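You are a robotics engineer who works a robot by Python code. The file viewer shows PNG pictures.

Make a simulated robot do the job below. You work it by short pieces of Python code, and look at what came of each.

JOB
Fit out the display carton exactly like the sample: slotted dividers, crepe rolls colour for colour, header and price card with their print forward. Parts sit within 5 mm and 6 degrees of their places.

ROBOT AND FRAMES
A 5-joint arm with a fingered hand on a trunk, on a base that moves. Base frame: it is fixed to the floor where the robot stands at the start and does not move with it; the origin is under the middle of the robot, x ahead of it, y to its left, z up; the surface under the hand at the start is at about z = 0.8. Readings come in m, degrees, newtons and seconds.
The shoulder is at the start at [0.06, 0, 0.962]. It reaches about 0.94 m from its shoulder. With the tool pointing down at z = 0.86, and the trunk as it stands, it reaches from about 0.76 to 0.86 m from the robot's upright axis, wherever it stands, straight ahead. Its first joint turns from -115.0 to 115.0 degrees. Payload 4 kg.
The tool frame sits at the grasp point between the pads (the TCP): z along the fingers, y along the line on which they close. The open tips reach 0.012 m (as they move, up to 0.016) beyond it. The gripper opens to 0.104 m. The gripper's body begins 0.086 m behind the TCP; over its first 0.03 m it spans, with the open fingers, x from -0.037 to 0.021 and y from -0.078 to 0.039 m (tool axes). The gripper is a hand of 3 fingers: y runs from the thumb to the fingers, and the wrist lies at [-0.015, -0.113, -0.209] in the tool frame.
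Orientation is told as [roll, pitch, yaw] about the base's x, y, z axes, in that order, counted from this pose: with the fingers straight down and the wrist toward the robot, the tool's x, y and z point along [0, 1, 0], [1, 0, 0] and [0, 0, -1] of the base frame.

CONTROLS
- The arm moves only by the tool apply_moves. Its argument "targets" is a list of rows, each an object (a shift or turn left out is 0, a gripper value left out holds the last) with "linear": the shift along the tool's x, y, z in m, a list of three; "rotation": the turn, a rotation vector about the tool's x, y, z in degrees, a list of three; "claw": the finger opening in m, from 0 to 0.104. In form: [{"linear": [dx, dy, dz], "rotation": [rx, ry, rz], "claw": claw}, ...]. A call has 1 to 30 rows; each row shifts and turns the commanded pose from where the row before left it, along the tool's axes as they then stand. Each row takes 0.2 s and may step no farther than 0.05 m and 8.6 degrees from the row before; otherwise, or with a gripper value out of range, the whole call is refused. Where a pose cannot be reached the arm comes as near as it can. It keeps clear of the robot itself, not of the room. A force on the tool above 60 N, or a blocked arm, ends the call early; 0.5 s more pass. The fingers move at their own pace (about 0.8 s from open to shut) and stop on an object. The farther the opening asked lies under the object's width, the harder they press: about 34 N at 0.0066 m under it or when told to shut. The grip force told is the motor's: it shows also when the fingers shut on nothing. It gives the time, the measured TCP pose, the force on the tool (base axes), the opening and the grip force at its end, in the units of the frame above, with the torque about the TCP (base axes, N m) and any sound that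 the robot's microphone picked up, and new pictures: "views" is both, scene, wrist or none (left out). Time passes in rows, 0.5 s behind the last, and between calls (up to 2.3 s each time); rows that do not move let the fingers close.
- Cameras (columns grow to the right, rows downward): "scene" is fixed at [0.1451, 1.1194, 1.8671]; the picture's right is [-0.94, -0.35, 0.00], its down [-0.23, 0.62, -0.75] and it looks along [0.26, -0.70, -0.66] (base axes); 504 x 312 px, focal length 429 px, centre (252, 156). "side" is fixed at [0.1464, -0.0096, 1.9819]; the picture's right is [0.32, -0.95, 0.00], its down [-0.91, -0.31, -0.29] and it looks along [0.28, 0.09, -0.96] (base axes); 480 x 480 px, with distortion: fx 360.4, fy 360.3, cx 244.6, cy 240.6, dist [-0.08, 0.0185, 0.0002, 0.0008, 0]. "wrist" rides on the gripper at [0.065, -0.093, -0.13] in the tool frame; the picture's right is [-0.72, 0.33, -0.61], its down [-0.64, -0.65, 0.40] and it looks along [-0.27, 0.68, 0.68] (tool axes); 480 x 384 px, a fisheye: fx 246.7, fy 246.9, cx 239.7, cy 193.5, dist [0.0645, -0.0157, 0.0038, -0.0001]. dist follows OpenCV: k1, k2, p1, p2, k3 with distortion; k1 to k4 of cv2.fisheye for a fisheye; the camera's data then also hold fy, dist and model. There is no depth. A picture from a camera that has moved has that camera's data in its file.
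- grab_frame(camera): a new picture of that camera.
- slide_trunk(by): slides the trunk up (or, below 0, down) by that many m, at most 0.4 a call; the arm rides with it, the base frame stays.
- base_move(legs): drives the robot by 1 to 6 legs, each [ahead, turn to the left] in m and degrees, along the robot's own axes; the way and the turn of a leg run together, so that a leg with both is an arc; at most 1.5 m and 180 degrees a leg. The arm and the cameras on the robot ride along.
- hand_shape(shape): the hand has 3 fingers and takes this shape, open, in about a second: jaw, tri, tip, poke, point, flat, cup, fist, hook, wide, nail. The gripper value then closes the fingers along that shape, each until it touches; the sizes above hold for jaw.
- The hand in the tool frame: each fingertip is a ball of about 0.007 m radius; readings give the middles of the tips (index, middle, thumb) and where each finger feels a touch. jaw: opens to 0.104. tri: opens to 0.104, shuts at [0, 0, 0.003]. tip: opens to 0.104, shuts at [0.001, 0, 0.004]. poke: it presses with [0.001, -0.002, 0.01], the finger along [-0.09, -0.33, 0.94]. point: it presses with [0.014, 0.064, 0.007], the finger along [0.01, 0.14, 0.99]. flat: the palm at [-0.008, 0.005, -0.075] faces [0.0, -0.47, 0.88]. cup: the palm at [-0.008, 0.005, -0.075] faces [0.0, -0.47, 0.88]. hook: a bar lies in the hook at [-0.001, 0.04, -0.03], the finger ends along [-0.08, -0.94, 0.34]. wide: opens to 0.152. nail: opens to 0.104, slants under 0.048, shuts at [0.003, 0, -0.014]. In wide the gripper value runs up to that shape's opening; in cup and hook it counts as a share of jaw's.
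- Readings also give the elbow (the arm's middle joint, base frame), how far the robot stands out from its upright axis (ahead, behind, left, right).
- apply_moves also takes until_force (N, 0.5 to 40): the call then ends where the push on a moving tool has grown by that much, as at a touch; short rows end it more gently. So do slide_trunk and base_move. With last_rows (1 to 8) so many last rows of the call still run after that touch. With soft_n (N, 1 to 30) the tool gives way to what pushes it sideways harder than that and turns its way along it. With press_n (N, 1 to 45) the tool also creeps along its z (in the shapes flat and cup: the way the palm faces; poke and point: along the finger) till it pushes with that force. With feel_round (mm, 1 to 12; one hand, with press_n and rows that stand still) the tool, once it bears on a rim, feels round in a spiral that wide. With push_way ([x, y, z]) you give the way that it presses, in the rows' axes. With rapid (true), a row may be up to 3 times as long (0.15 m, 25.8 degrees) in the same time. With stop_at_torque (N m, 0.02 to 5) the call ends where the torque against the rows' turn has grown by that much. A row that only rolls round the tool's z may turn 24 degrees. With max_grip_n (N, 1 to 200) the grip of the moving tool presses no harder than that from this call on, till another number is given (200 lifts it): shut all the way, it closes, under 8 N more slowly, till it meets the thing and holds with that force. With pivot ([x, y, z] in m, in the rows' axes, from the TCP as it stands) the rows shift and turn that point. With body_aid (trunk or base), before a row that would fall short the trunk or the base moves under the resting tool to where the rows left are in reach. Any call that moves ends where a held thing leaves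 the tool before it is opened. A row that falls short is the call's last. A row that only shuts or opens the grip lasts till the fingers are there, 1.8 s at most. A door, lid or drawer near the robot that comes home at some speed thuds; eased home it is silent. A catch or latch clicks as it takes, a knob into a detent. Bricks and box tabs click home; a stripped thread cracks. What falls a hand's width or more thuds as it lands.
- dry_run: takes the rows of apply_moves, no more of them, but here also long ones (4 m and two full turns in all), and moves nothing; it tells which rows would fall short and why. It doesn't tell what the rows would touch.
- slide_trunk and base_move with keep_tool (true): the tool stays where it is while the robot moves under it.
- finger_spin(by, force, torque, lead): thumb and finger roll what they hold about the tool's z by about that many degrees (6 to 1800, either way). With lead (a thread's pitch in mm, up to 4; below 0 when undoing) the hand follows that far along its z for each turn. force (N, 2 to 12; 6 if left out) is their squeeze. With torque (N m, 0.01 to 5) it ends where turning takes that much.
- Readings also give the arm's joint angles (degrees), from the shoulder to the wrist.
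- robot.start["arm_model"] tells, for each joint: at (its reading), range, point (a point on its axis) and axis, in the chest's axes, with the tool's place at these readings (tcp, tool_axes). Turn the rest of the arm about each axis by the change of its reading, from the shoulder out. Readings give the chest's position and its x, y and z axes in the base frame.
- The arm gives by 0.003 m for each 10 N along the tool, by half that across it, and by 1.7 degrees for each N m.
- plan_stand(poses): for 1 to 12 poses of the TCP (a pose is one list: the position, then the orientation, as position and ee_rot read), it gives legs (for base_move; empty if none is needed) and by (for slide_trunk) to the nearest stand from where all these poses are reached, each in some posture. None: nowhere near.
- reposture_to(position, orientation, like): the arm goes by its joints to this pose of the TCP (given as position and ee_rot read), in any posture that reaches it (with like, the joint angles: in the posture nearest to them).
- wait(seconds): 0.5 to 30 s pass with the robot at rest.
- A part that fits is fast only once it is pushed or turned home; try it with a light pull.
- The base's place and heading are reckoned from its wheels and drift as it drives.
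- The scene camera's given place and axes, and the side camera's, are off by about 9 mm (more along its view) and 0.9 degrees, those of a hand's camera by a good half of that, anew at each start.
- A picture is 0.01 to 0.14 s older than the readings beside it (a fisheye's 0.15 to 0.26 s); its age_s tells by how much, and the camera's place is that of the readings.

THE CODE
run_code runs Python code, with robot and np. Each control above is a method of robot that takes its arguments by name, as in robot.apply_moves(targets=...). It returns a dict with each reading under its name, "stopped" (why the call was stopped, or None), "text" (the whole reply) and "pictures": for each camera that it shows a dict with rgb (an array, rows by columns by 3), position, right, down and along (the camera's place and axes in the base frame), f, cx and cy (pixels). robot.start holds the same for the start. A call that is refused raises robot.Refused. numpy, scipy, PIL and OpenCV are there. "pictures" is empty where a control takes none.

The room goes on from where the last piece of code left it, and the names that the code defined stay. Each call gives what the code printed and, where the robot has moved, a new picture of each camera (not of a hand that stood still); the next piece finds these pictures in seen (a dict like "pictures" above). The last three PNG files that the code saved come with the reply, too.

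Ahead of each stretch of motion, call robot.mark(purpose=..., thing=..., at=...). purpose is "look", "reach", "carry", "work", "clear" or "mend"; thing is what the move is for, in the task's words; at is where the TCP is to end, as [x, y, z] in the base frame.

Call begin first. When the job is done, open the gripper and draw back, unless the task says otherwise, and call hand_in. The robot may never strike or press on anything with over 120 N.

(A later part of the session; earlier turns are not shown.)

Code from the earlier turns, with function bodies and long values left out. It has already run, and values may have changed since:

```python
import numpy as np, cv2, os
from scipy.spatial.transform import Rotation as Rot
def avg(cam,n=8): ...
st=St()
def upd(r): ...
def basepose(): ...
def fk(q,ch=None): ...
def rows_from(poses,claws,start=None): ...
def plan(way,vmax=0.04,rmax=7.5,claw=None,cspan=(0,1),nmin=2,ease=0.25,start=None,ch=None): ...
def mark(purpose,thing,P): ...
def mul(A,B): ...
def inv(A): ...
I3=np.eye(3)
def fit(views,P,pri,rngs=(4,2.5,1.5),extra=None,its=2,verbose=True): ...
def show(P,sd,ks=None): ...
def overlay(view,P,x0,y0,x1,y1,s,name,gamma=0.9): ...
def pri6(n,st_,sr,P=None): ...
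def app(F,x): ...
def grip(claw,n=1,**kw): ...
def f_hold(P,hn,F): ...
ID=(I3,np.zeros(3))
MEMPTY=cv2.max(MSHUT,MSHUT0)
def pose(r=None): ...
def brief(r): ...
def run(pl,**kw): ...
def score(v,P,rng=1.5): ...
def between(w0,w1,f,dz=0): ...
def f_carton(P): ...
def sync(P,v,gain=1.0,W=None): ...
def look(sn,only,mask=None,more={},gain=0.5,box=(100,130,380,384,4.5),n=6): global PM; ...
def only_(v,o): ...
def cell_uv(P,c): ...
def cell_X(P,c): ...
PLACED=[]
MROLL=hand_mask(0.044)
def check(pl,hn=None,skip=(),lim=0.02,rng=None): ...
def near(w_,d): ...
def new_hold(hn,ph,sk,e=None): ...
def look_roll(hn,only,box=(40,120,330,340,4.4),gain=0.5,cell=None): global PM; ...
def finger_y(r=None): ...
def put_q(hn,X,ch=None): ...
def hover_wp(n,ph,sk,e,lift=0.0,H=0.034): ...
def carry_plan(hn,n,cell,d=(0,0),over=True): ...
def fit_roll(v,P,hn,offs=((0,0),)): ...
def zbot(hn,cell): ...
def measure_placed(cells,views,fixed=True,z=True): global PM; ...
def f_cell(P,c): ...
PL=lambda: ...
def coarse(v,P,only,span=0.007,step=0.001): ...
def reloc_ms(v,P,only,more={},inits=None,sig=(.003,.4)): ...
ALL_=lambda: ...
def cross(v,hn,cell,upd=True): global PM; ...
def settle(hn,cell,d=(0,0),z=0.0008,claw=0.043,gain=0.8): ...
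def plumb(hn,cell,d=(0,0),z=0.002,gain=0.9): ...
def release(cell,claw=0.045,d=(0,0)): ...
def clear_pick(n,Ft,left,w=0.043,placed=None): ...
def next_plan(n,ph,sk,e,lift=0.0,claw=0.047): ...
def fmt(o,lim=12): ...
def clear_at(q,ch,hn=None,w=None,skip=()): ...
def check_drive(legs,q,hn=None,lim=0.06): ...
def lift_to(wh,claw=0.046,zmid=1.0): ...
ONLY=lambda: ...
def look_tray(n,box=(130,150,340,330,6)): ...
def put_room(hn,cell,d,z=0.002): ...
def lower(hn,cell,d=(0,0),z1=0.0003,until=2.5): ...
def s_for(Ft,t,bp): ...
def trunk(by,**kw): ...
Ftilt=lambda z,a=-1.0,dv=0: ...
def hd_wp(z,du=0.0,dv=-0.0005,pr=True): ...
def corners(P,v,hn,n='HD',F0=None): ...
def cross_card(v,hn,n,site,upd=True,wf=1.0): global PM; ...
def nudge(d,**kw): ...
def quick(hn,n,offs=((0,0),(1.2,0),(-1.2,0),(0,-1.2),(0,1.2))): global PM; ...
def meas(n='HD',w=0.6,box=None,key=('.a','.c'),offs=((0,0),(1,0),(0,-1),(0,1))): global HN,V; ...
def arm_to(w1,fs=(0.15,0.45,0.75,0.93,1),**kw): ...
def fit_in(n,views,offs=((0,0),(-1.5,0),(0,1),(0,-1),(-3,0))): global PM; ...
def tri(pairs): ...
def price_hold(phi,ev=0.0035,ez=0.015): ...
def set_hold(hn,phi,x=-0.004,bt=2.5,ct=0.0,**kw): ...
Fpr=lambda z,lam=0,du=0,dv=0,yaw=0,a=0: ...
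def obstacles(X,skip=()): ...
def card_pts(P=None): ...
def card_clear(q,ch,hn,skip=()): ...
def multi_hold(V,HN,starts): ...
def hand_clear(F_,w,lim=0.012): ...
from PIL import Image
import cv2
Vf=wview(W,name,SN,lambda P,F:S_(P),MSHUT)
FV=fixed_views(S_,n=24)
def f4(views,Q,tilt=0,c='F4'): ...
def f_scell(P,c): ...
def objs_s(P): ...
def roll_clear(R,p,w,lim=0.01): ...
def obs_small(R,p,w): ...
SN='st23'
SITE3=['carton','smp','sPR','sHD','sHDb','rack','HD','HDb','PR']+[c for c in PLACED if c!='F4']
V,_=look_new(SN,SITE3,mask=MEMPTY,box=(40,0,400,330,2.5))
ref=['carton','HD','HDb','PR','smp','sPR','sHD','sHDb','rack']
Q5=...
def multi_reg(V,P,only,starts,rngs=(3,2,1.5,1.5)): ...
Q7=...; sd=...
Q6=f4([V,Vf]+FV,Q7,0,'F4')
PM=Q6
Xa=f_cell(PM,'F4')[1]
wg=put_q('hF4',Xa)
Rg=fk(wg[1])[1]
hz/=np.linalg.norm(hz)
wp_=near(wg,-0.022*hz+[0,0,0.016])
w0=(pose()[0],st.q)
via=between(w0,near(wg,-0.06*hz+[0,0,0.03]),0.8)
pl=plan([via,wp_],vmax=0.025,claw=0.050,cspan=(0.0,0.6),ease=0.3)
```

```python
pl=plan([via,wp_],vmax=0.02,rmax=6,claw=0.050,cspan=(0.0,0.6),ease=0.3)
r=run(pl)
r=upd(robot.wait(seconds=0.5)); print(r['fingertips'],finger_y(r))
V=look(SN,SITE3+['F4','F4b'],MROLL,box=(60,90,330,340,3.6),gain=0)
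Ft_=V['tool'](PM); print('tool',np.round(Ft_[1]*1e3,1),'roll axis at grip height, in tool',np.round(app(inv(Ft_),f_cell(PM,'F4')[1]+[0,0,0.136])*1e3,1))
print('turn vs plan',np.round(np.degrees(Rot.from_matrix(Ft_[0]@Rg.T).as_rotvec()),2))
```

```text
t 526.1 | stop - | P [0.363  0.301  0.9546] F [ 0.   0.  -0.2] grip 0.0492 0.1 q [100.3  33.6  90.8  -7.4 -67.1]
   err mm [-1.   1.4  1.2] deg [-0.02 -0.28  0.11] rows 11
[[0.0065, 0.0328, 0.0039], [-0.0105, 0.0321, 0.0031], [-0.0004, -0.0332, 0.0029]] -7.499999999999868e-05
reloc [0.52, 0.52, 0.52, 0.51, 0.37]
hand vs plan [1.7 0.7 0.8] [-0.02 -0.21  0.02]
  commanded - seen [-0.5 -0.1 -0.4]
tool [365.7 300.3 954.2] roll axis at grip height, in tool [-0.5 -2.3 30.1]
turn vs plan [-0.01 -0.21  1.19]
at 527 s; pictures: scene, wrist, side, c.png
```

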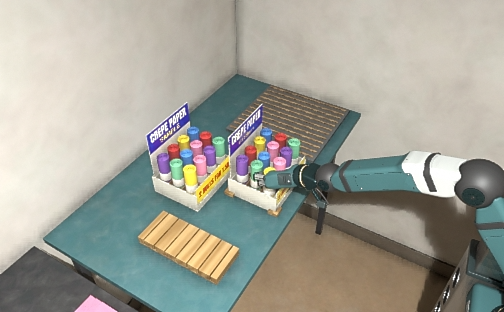

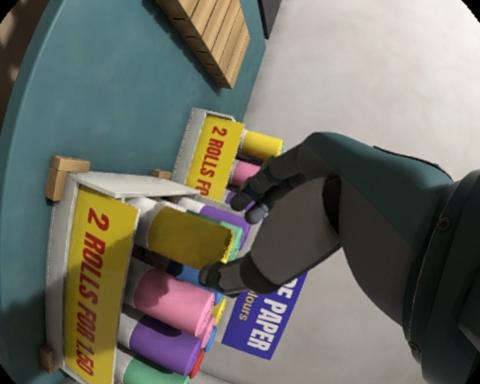

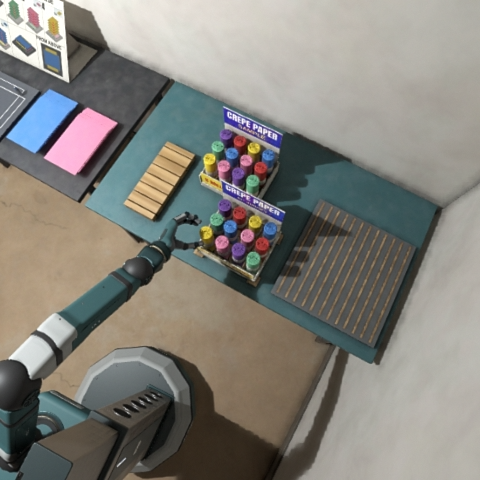

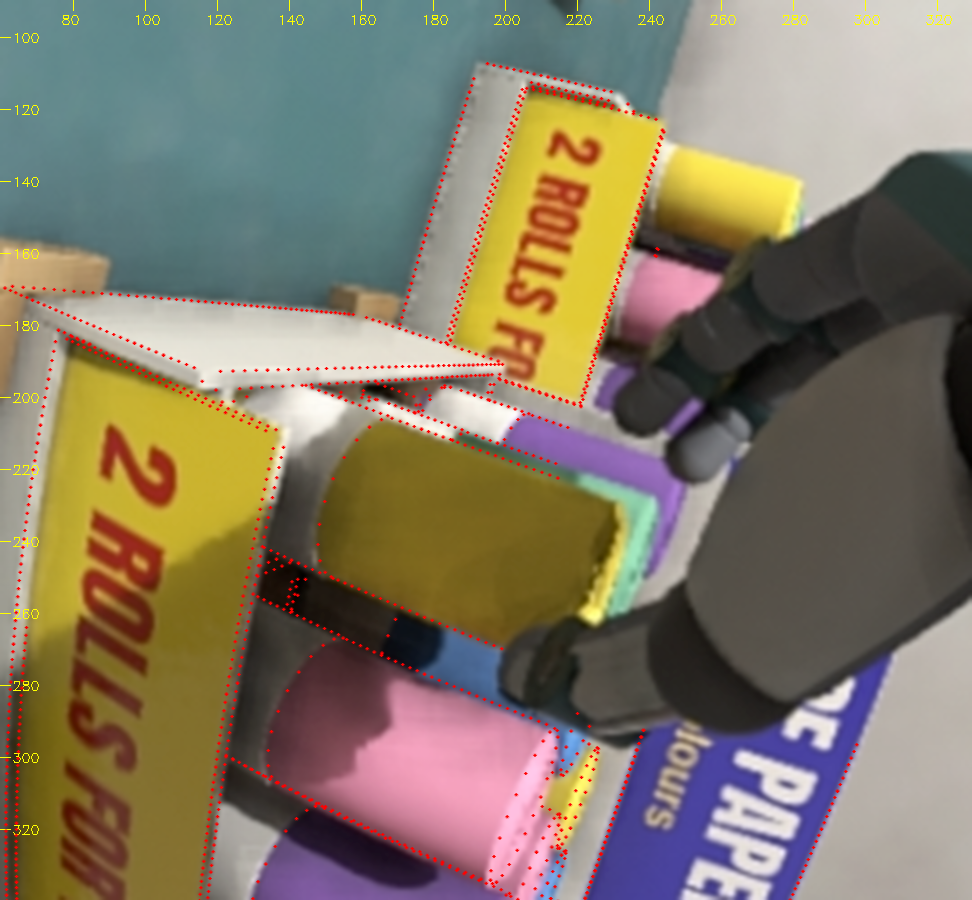

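```python
wg=put_q('hF4',Xa); w0=(pose()[0],st.q)
ws=[between(w0,wg,f) for f in(0.15,0.4,0.65,0.85,0.96,1)]
pl=([(p,fk(q)[1]) for p,q in ws],[None]*len(ws),[q for p,q in ws]); check(pl,lim=0.012)
r=run(pl,until_force=3); print(r.get('touch'))
V=look(SN,SITE3+['F4','F4b'],MROLL,box=(60,90,330,340,3.6),gain=0)
Ft_=V['tool'](PM); print('tool',np.round(Ft_[1]*1e3,1),'want',np.round(wg[0]*1e3,1),'roll axis at grip height, in tool',np.round(app(inv(Ft_),f_cell(PM,'F4')[1]+[0,0,0.136])*1e3,1),'want',np.round(app(f_hold(PM,'hF4',ID),[0,0,0.136])*1e3,1))
```

```text
rows 6 q min [101.  34.  87.  -8. -67.] max [101.6  37.2  90.5  -7.5 -67. ] {'F4': (5.7, 'index', 5), 'M4': (7.1, 'middle', 5)}
t 528.1 | stop - | P [0.378 0.283 0.937] F [0.4 0.7 0.3] grip 0.0492 0.0 q [101.5  37.2  87.6  -7.8 -67.2]
   err mm [-0.3  0.2 -0.4] deg [-0.09 -0.21  0.22] rows 6
None
reloc [0.48, 0.48, 0.48, 0.44, 0.34]
hand vs plan [0.4 1.9 2. ] [ 0.01 -0.19  0.19]
NOT SYNCED
tool [378.7 284.8 939.4] want [378.3 282.8 937.4] roll axis at grip height, in tool [-1.1 -1.6  5.1] want [-2.1  0.   2.9]
at 528 s; pictures: scene, wrist, side, c.png
```

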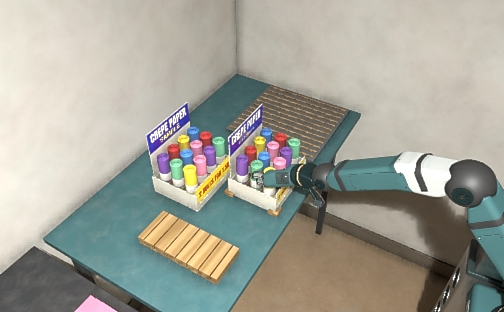

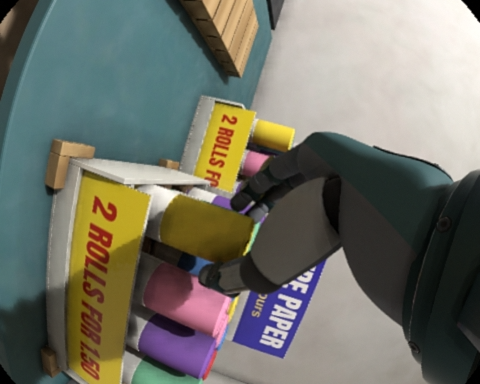

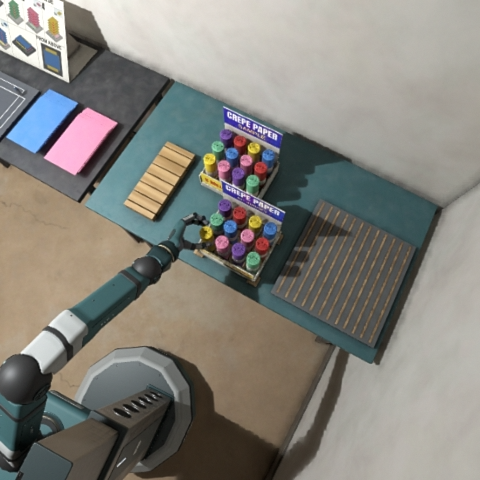

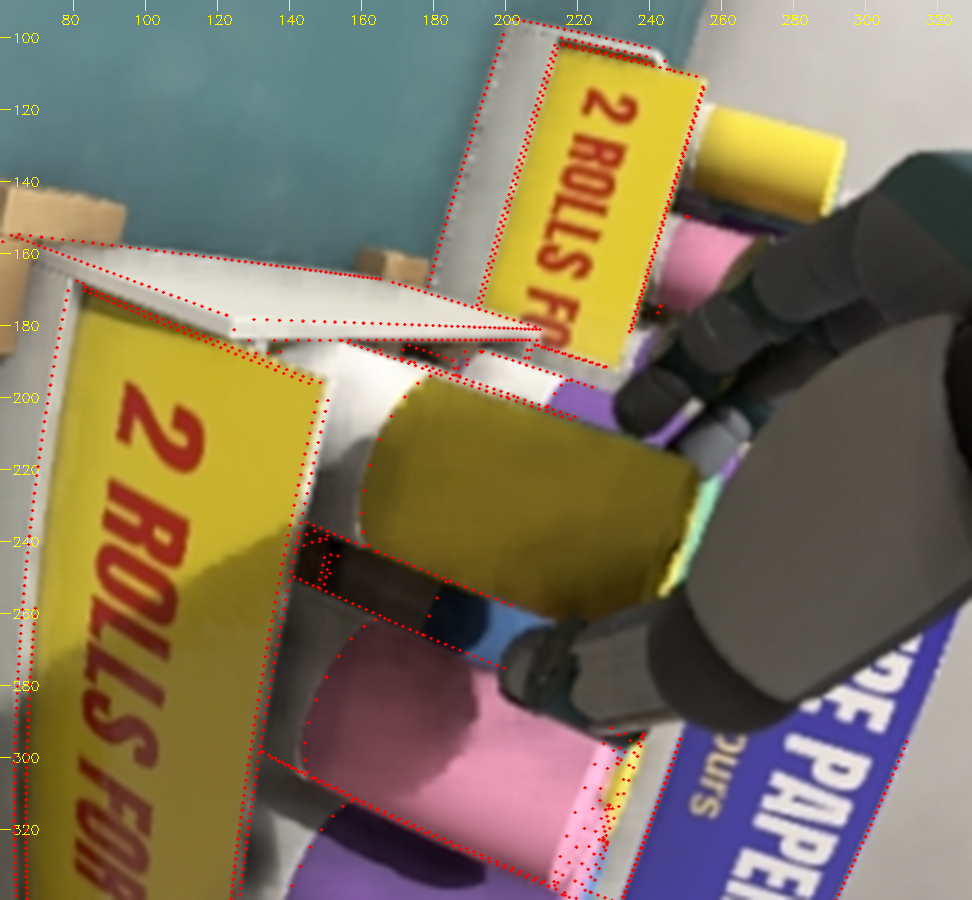

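```python
w1=near((pose()[0],st.q),[-0.0002,-0.002,-0.002])
rows=rows_from([(w1[0],fk(w1[1])[1])],[None])+[dict(claw=0.0)]
r=upd(robot.apply_moves(targets=rows,max_grip_n=11)); st.claw=0.0; st.q=w1[1]; brief(r); print(r['fingertips'])
PLACED.remove('F4')
r=upd(robot.wait(seconds=0.5)); print(r['mean force'],r['touch'])
PM['hF4.b']=0.5
V,HN=look_roll('hF4',SITE3,box=(60,90,330,340,3.6),gain=0,cell='F4')
PM['inF4.x'],PM['inF4.y']=0.0,0.0
F=cross(V,HN,'F4')
```

```text
t 529.6 | stop - | P [0.3775 0.2806 0.9353] F [ 0.7 -0.8  0.3] grip 0.0336 10.9 q [101.7  37.3  87.7  -8.1 -67.2]
   touch [[0.0053, 0.0193, 0.004], [-0.0104, 0.018, 0.0016], [-0.0003, -0.0191, 0.0026]]
[[0.0064, 0.0239, 0.0038], [-0.0111, 0.0232, 0.0039], [-0.0001, -0.0253, 0.003]]
[-0.08, 0.08, 0.1] [[0.0048, 0.0204, 0.0039], [-0.0103, 0.018, 0.0021], [0.0015, -0.02, 0.0017]]
hold [(0.57, (-3, 3)), (0.53, (0, 3)), (0.53, (0, 0)), (0.53, (3, -3)), (0.49, (3, 0)), (0.4, (0, 6)), (0.37, (0, 10)), (0.35, (0, -3)), (0.35, (-3, 0)), (0.3, (3, 3)), (0.25, (0, -6)), (0.21, (-3, -3)), (0.18, (0, -10))]
hF4_v167.x 0.0010(0.0007), hF4_v167.y 0.0005(0.0004), hF4_v167.z 0.0009(0.0003), hF4_v167.a -1.2151(0.6794), hF4_v167.b 1.1973(1.1068), hr 0.0199(0.0001)
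reloc [0.48, 0.47, 0.47, 0.46, 0.29]
hand vs plan [-0.1  0.1  0.5] [-0.09 -0.22  0.26]
NOT SYNCED
bottom vs cell [ 3.3 -2.  -0.5] top [ -1.8  -1.5 149.4]
hF4_v167.x 0.0012(0.0003), hF4_v167.z 0.0012(0.0002), hF4_v167.a -1.4010(0.3509), hF4_v167.b 1.6176(0.3910)
joint: bottom vs cell [4.5 2.6 0.2] top [ -1.6   3.6 150.1]
at 530 s; pictures: scene, wrist, side, c.png
```

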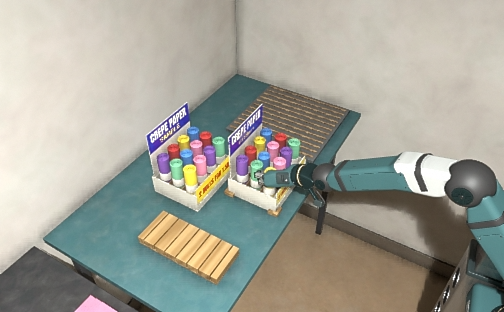

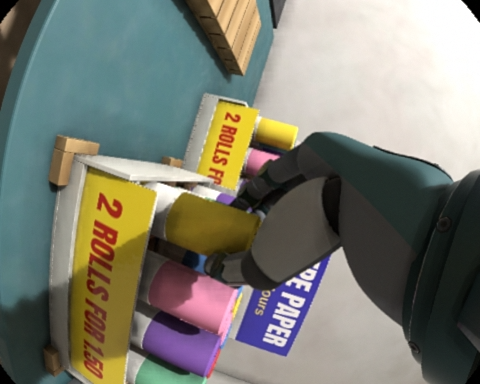

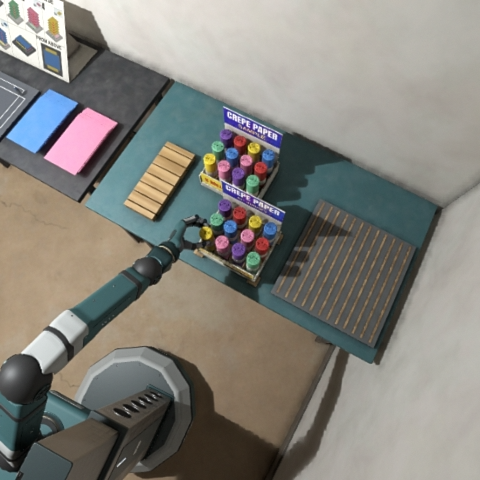

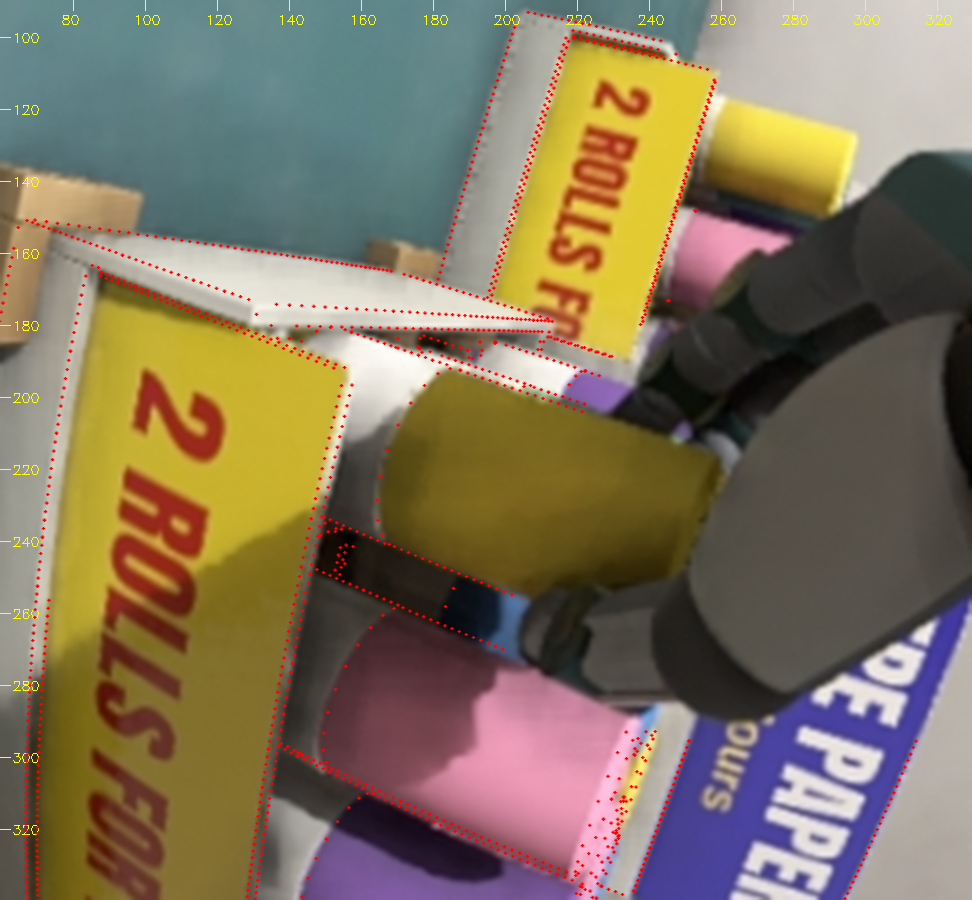

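```python
sync(PM,V,0.0,V['W_'])
X0=cell_X(PM,'F4'); print(X0, mul(f_carton(PM),(I3,np.r_[cell_uv(PM,'F4'),PM['fl']]))[1])
wt_=put_q(HN,X0+[0,0,0.003]); print(np.round((wt_[0]-pose()[0])*1e3,1),np.round(wt_[1]-st.q,2), roll_clear(fk(wt_[1])[1],wt_[0],0.036))
r=plumb(HN,'F4',z=0.003,gain=0.9); print(r.get('touch'))
r=upd(robot.wait(seconds=0.6)); print(r['mean force'])
V,HN=look_roll(HN,SITE3,box=(60,90,330,340,3.6),gain=0,cell='F4')
F=cross(V,HN,'F4')
```

```text
commanded - seen [ 0.6 -0.1 -0.2]
[0.3802 0.2752 0.801 ] [0.3802 0.2752 0.801 ]
[ 0.4 -3.4  3.2] [ 0.26  0.09 -2.14  4.34  0.07] {'M4': (4.5, 'm')}
  plumb mm [ 0.4 -3.1  3.2] [ 0.2  0.  -1.9  3.9  0.1]
t 531.2 | stop - | P [0.3791 0.277  0.9394] F [ 0.4 -0.2 -1.2] grip 0.0336 10.7 q [102.   37.5  85.7  -4.2 -67. ]
   touch [[0.0049, 0.0204, 0.0037], [-0.0094, 0.0181, 0.0023], [0.0015, -0.0201, 0.0026]]
   err mm [ 0.1 -0.8  0.7] deg [-0.   -0.07 -0.3 ] rows 3
[[0.0049, 0.0204, 0.0037], [-0.0094, 0.0181, 0.0023], [0.0015, -0.0201, 0.0026]]
[0.33, 0.05, -0.3]
hold [(0.79, (0, 0))]
hF4_v168.x 0.0016(0.0006), hF4_v168.y 0.0008(0.0004), hF4_v168.z 0.0016(0.0003), hF4_v168.a -0.9038(0.4622), hF4_v168.b 1.2174(0.6012), hr 0.0199(0.0001)
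reloc [0.51, 0.5, 0.51, 0.51, 0.31]
hand vs plan [-0.2 -0.8  0. ] [ 0.05 -0.17 -0.14]
  commanded - seen [-0.1  0.9 -0.5]
bottom vs cell [-1.2 -0.4  3. ] top [ -0.6  -0.4 153. ]
hF4_v168.x 0.0017(0.0003), hF4_v168.z 0.0016(0.0002), hF4_v168.a -1.1665(0.2993), hF4_v168.b 1.6672(0.3570)
joint: bottom vs cell [-0.2 -0.7  3.5] top [ -0.8  -0.3 153.5]
at 532 s; pictures: scene, wrist, side, c.png
```

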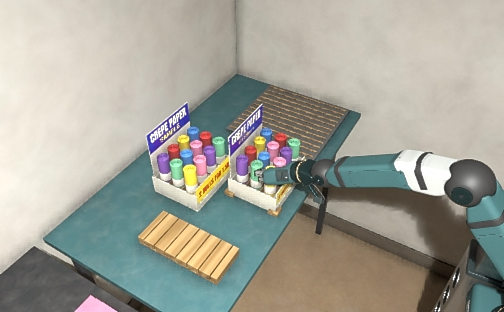

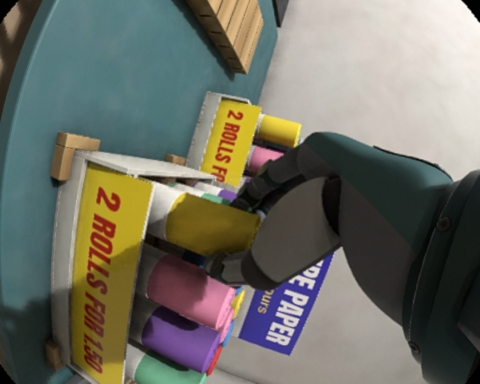

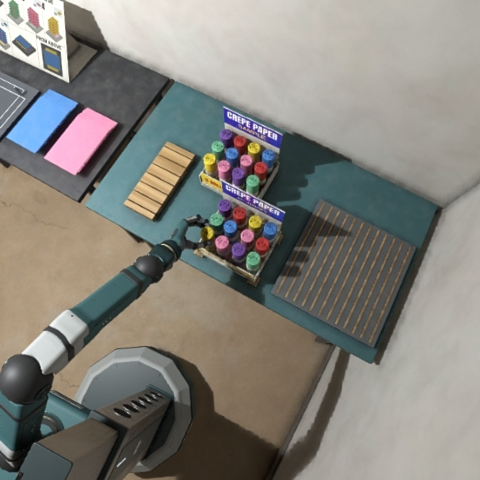

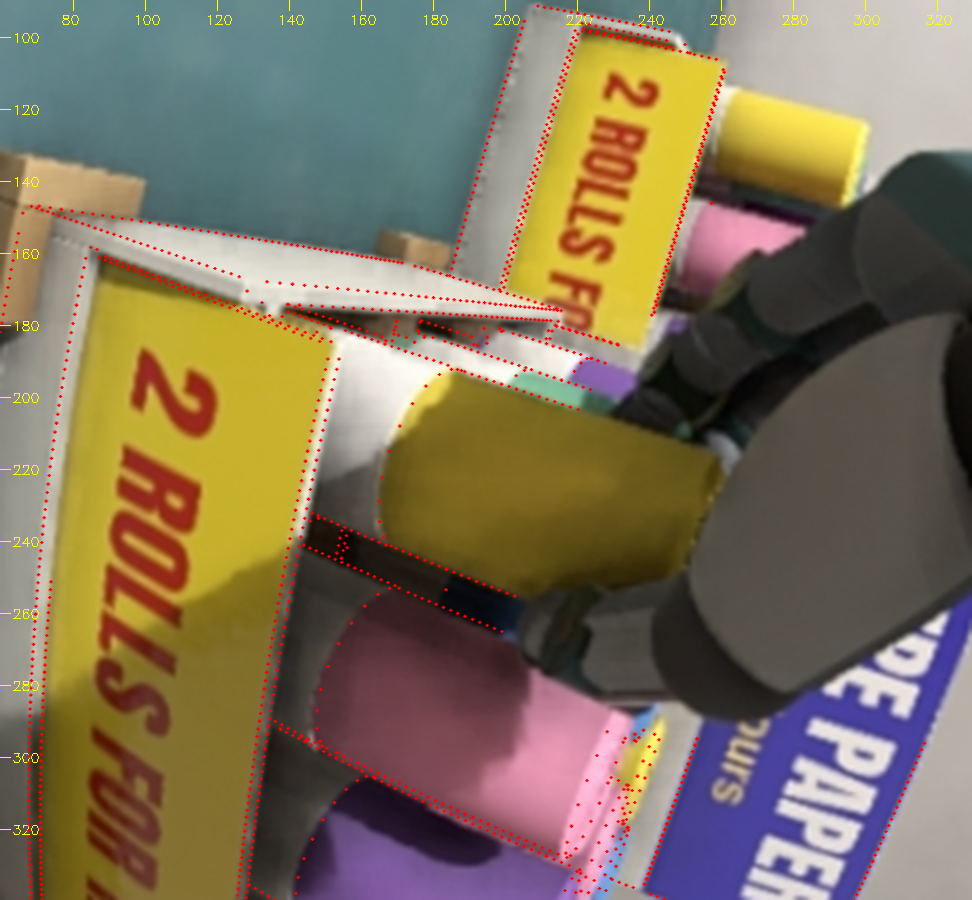

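```python
r=trunk(-0.0028,until_force=4)
r=upd(robot.wait(seconds=0.5)); print(r['mean force'],r['touch'])
V,HN=look_roll(HN,SITE3,box=(60,90,330,340,3.6),gain=0,cell='F4')
F=cross(V,HN,'F4')
```

```text
t 532.5 | stop - | P [0.3792 0.277  0.934 ] F [ 0.5 -0.8 -0.4] grip 0.0335 11.2 q [102.   37.8  85.7  -4.5 -67. ]
   touch [[0.0046, 0.0185, 0.0042], [-0.0096, 0.0175, 0.0025], [0.0005, -0.0202, 0.0022]]
   trunk moved 0.0
[-0.15, 0.08, -0.28] [[0.0052, 0.0185, 0.0049], [-0.0093, 0.0183, 0.0015], [-0.0006, -0.0195, 0.0011]]
hold [(0.69, (0, 0))]
hF4_v169.x 0.0012(0.0006), hF4_v169.y 0.0007(0.0004), hF4_v169.z 0.0017(0.0003), hF4_v169.a -0.0608(0.5993), hF4_v169.b 0.4393(0.7924), hr 0.0199(0.0001)
reloc [0.5, 0.5, 0.51, 0.5, 0.32]
hand vs plan [ 0.5 -0.8 -2.9] [ 0.03 -0.2  -0.1 ]
  commanded - seen [-0.1  0.8  3.3]
bottom vs cell [-3.1 -0.4 -0.3] top [  0.5  -0.5 149.7]
hF4_v169.x 0.0011(0.0002), hF4_v169.z 0.0018(0.0003), hF4_v169.a -0.3397(0.3241), hF4_v169.b 1.0698(0.3737)
joint: bottom vs cell [-1.6 -1.1  0.2] top [  0.4  -0.4 150.2]
at 533 s; pictures: scene, wrist, side, c.png
```

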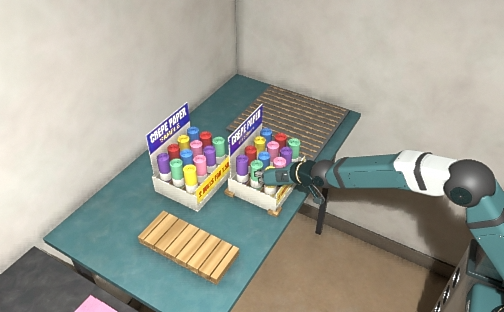

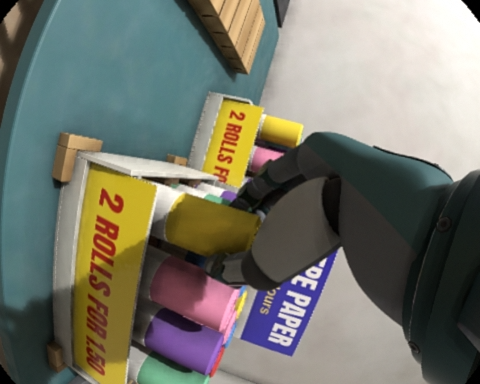

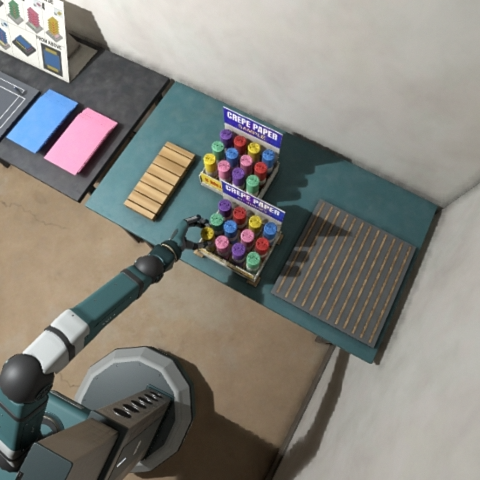

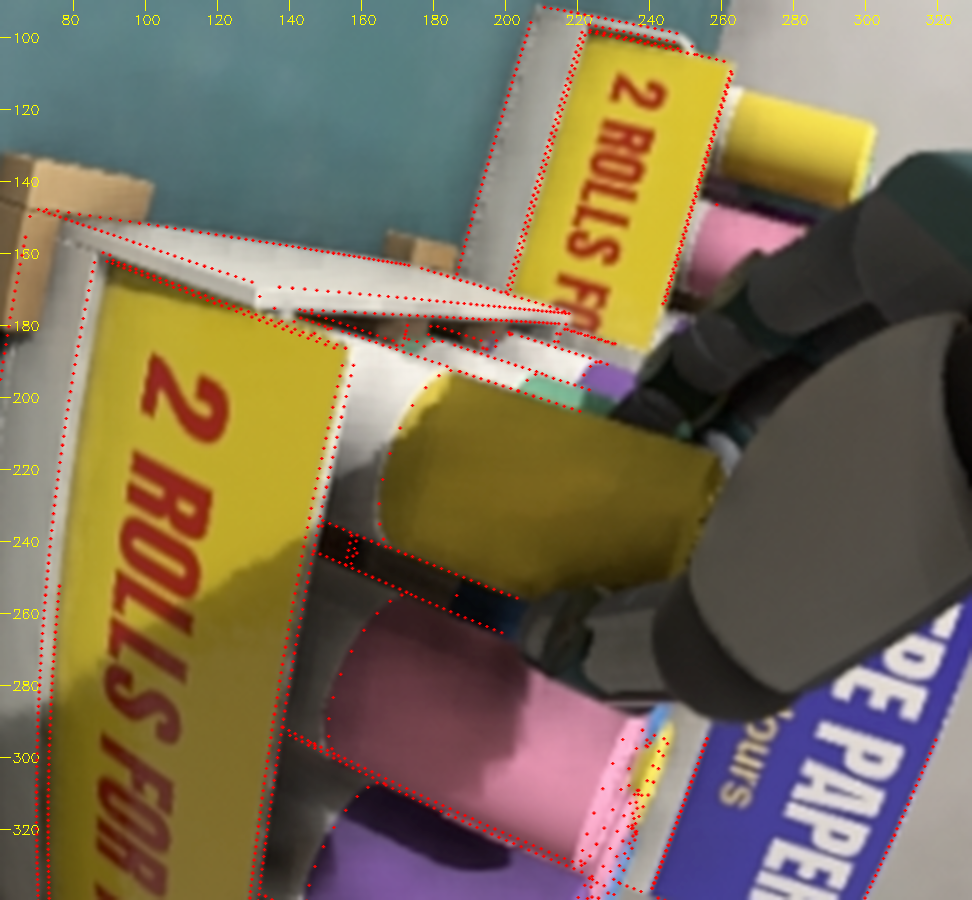

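```python
sync(PM,V,1.0,V['W_'])
pEnd=pose()[0]+np.array([-0.15,0.075,0.09])
mark('clear','yellow crepe roll',pEnd)
r=grip(0.044); print(r.get('touch'))
PLACED.append('F4'); PM['inF4.x'],PM['inF4.y']=-0.001,-0.0007
V=look(SN,SITE3,MROLL,box=None,gain=0.5)
vs_=measure_placed(['F4'],[V],z=False,fixed=True)
overlay(V,PM,60,90,330,340,3.6,'c.png')
p0=pose()[0]; w0=(p0,st.q); Rn=pose()[1]; hz=Rn[:,2].copy(); hz[2]=0; hz/=np.linalg.norm(hz)
way=[near(w0,-0.012*hz+[0,0,0.009]),near(w0,-0.035*hz+[0,0,0.028]),near(w0,pEnd-p0)]
pl=plan(way,vmax=0.025,claw=0.08,cspan=(0.45,1),ease=0.35)
check(pl,lim=0.03)
for (p,R),cl in zip(pl[0],pl[1]): print(np.round((p-p0)*1e3),round(cl,3),roll_clear(R,p,cl,0.02))
```

```text
commanded - seen [0. 0. 0.]
t 534.0 | stop - | P [0.3792 0.277  0.9356] F [0.6 0.1 0. ] grip 0.0424 0.1 q [102.   37.8  85.8  -4.5 -67. ]
   mean force [0.09, -0.04, -0.39]
   tips [[0.0059, 0.0289, 0.0044], [-0.0109, 0.0298, 0.0041], [0.0001, -0.0303, 0.0029]]
None
reloc [0.5, 0.49, 0.5, 0.5, 0.3]
hand vs plan [0.1 0.  0.2] [ 0.   -0.04 -0.  ]
  commanded - seen [-0.  -0.  -0.1]
v170 n 40 / 45 med|r| 0.23
scene_now n 16 / 16 med|r| 0.47
side_now n 24 / 26 med|r| 0.27
{'F4': [-0.4, -2.0]} rfz 0.41
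  rows 12 q min [ 97.   7.  86.  -5. -67.] max [101.9  37.3 116.1  -3.7 -67. ] {'F3': (14.1, 'thumb', 0), 'M4': (5.3, 'middle', 0), 'F4': (1.0, 'thumb', 0)}
[-2.  2.  2.] 0.044 {'F3': (14.1, 't'), 'M4': (5.3, 'm'), 'F4': (1.0, 't')}
[-6.  8.  8.] 0.044 {'M4': (12.9, 'm'), 'F4': (2.7, 't')}
[-14.  18.  18.] 0.044 {'F4': (8.2, 't')}
[-26.  30.  31.] 0.044 {}
[-43.  41.  45.] 0.044 {}
[-61.  51.  57.] 0.047 {}
[-81.  60.  67.] 0.053 {}
[-102.   67.   76.] 0.058 {}
[-123.   71.   83.] 0.064 {}
[-138.   74.   87.] 0.069 {}
[-147.   75.   89.] 0.075 {}
[-150.   75.   90.] 0.08 {}
at 534 s; pictures: scene, wrist, side, c.png
```

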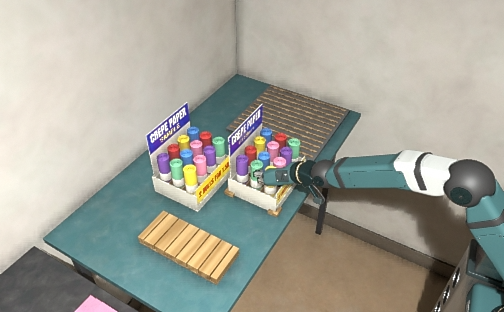

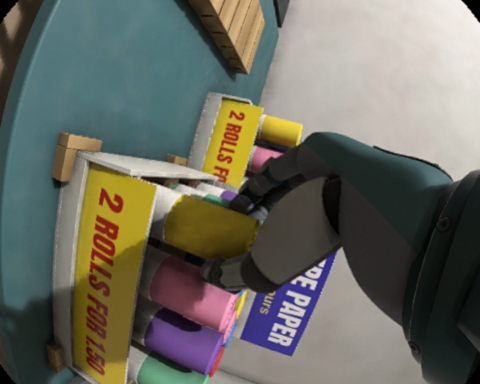

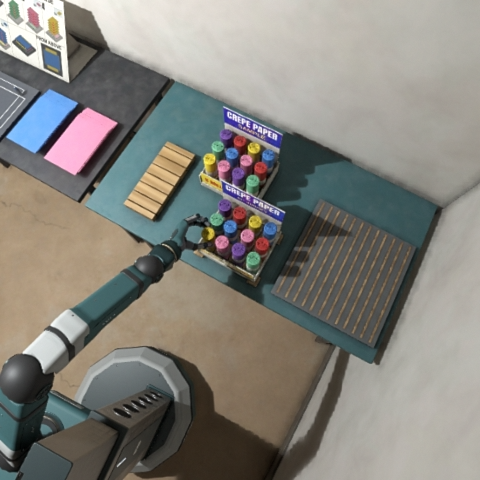

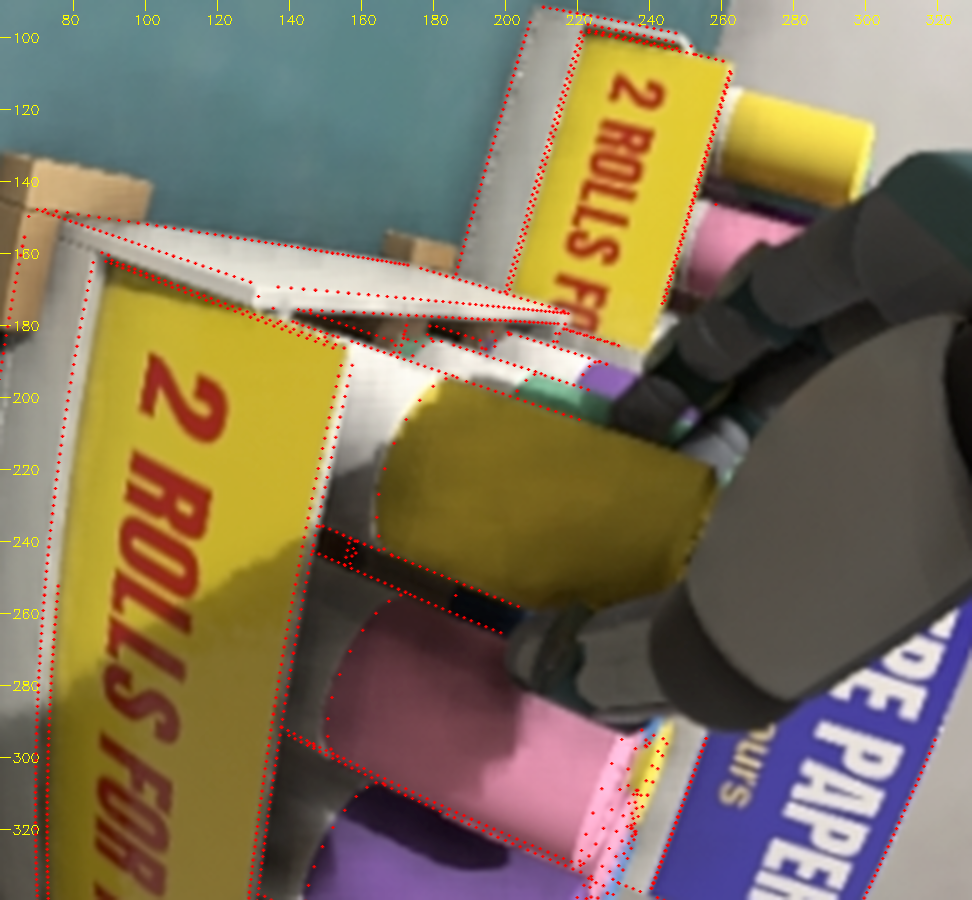

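```python
claws=[0.048]*5+list(np.linspace(0.048,0.085,len(pl[0])-4)[1:])
pl=(pl[0],claws,pl[2])
print([roll_clear(R,p,cl,0.01) for (p,R),cl in zip(pl[0][:3],claws)])
r=run(pl); print(r.get('touch'),r.get('sound'))
r=upd(robot.wait(seconds=1.0))
SITE2=['carton','smp','sPR','sHD','sHDb','rack','HD','HDb','PR']+PLACED
V=look(SN,SITE2,MEMPTY,box=None)
vs_=measure_placed(PLACED,[V],z=False,fixed=True)
fit_in('PR',[V],offs=((0,0),(0,1),(0,2),(0,3)))
fit_in('HD',[V],offs=((0,0),(0,1),(0,-1)))
overlay(V,PM,40,80,330,384,3.2,'c.png')
s_,_=avg('side',10); im=np.clip(s_['f32'],0,255).astype(np.uint8)
Image.fromarray(cv2.resize(im[95:295,180:300],None,fx=5.5,fy=5.5,interpolation=cv2.INTER_CUBIC)).save('a.png')
s_,_=avg('scene',10); im=np.clip(s_['f32'],0,255).astype(np.uint8)
Image.fromarray(cv2.resize(im[92:225,135:320],None,fx=6,fy=6,interpolation=cv2.INTER_CUBIC)).save('b.png')
```

```text
[{'M4': (4.9, 'm'), 'F4': (3.0, 't')}, {'F4': (4.6, 't')}, {'F4': (9.7, 't')}]
t 536.8 | stop - | P [0.2296 0.3524 1.0255] F [-0.3 -0.4  1.1] grip 0.0853 0.1 q [ 96.5   7.  115.9  -3.7 -66.7]
   err mm [0.5 0.3 0.1] deg [ 0.21  0.28 -0.13] rows 12
None None
reloc [0.56, 0.56, 0.56, 0.56, 0.56]
hand vs plan [-0.8  1.1  1.7] [ 0.17  0.44 -0.25]
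  commanded - seen [-0.3 -0.2  0.1]
v171 n 310 / 368 med|r| 0.38
scene_now n 467 / 512 med|r| 0.28
side_now n 491 / 580 med|r| 0.23
{'B1': [1.4, 0.3], 'M1': [-1.9, -1.7], 'B2': [-3.3, -2.2], 'F1': [-0.0, 0.4], 'B3': [-0.6, -0.0], 'B4': [-0.1, -1.0], 'M2': [-0.6, -3.3], 'M3': [-0.4, 3.0], 'F2': [2.4, -0.9], 'F3': [-2.8, 0.3], 'M4': [-0.4, -3.1], 'F4': [0.3, -2.1]} rfz 0.41
[0.84, 0.84, 0.83, 0.83]
inPR.x 0.0019(0.0007), inPR.y 0.0017(0.0003), inPR.z 0.0009(0.0002), inPR.a 0.5843(0.1353), inPR.b -5.2009(0.5108), inPR.c 0.9023(0.1542)
[0.58, 0.54, 0.46]
inHD.x -0.0005(0.0005), inHD.y 0.0012(0.0004), inHD.z 0.0000(0.0002), inHD.a 0.2783(0.1398), inHD.b 0.2203(0.1520), inHD.c 0.0767(0.1111)
at 538 s; pictures: scene, wrist, side, c.png, a.png, b.png
```

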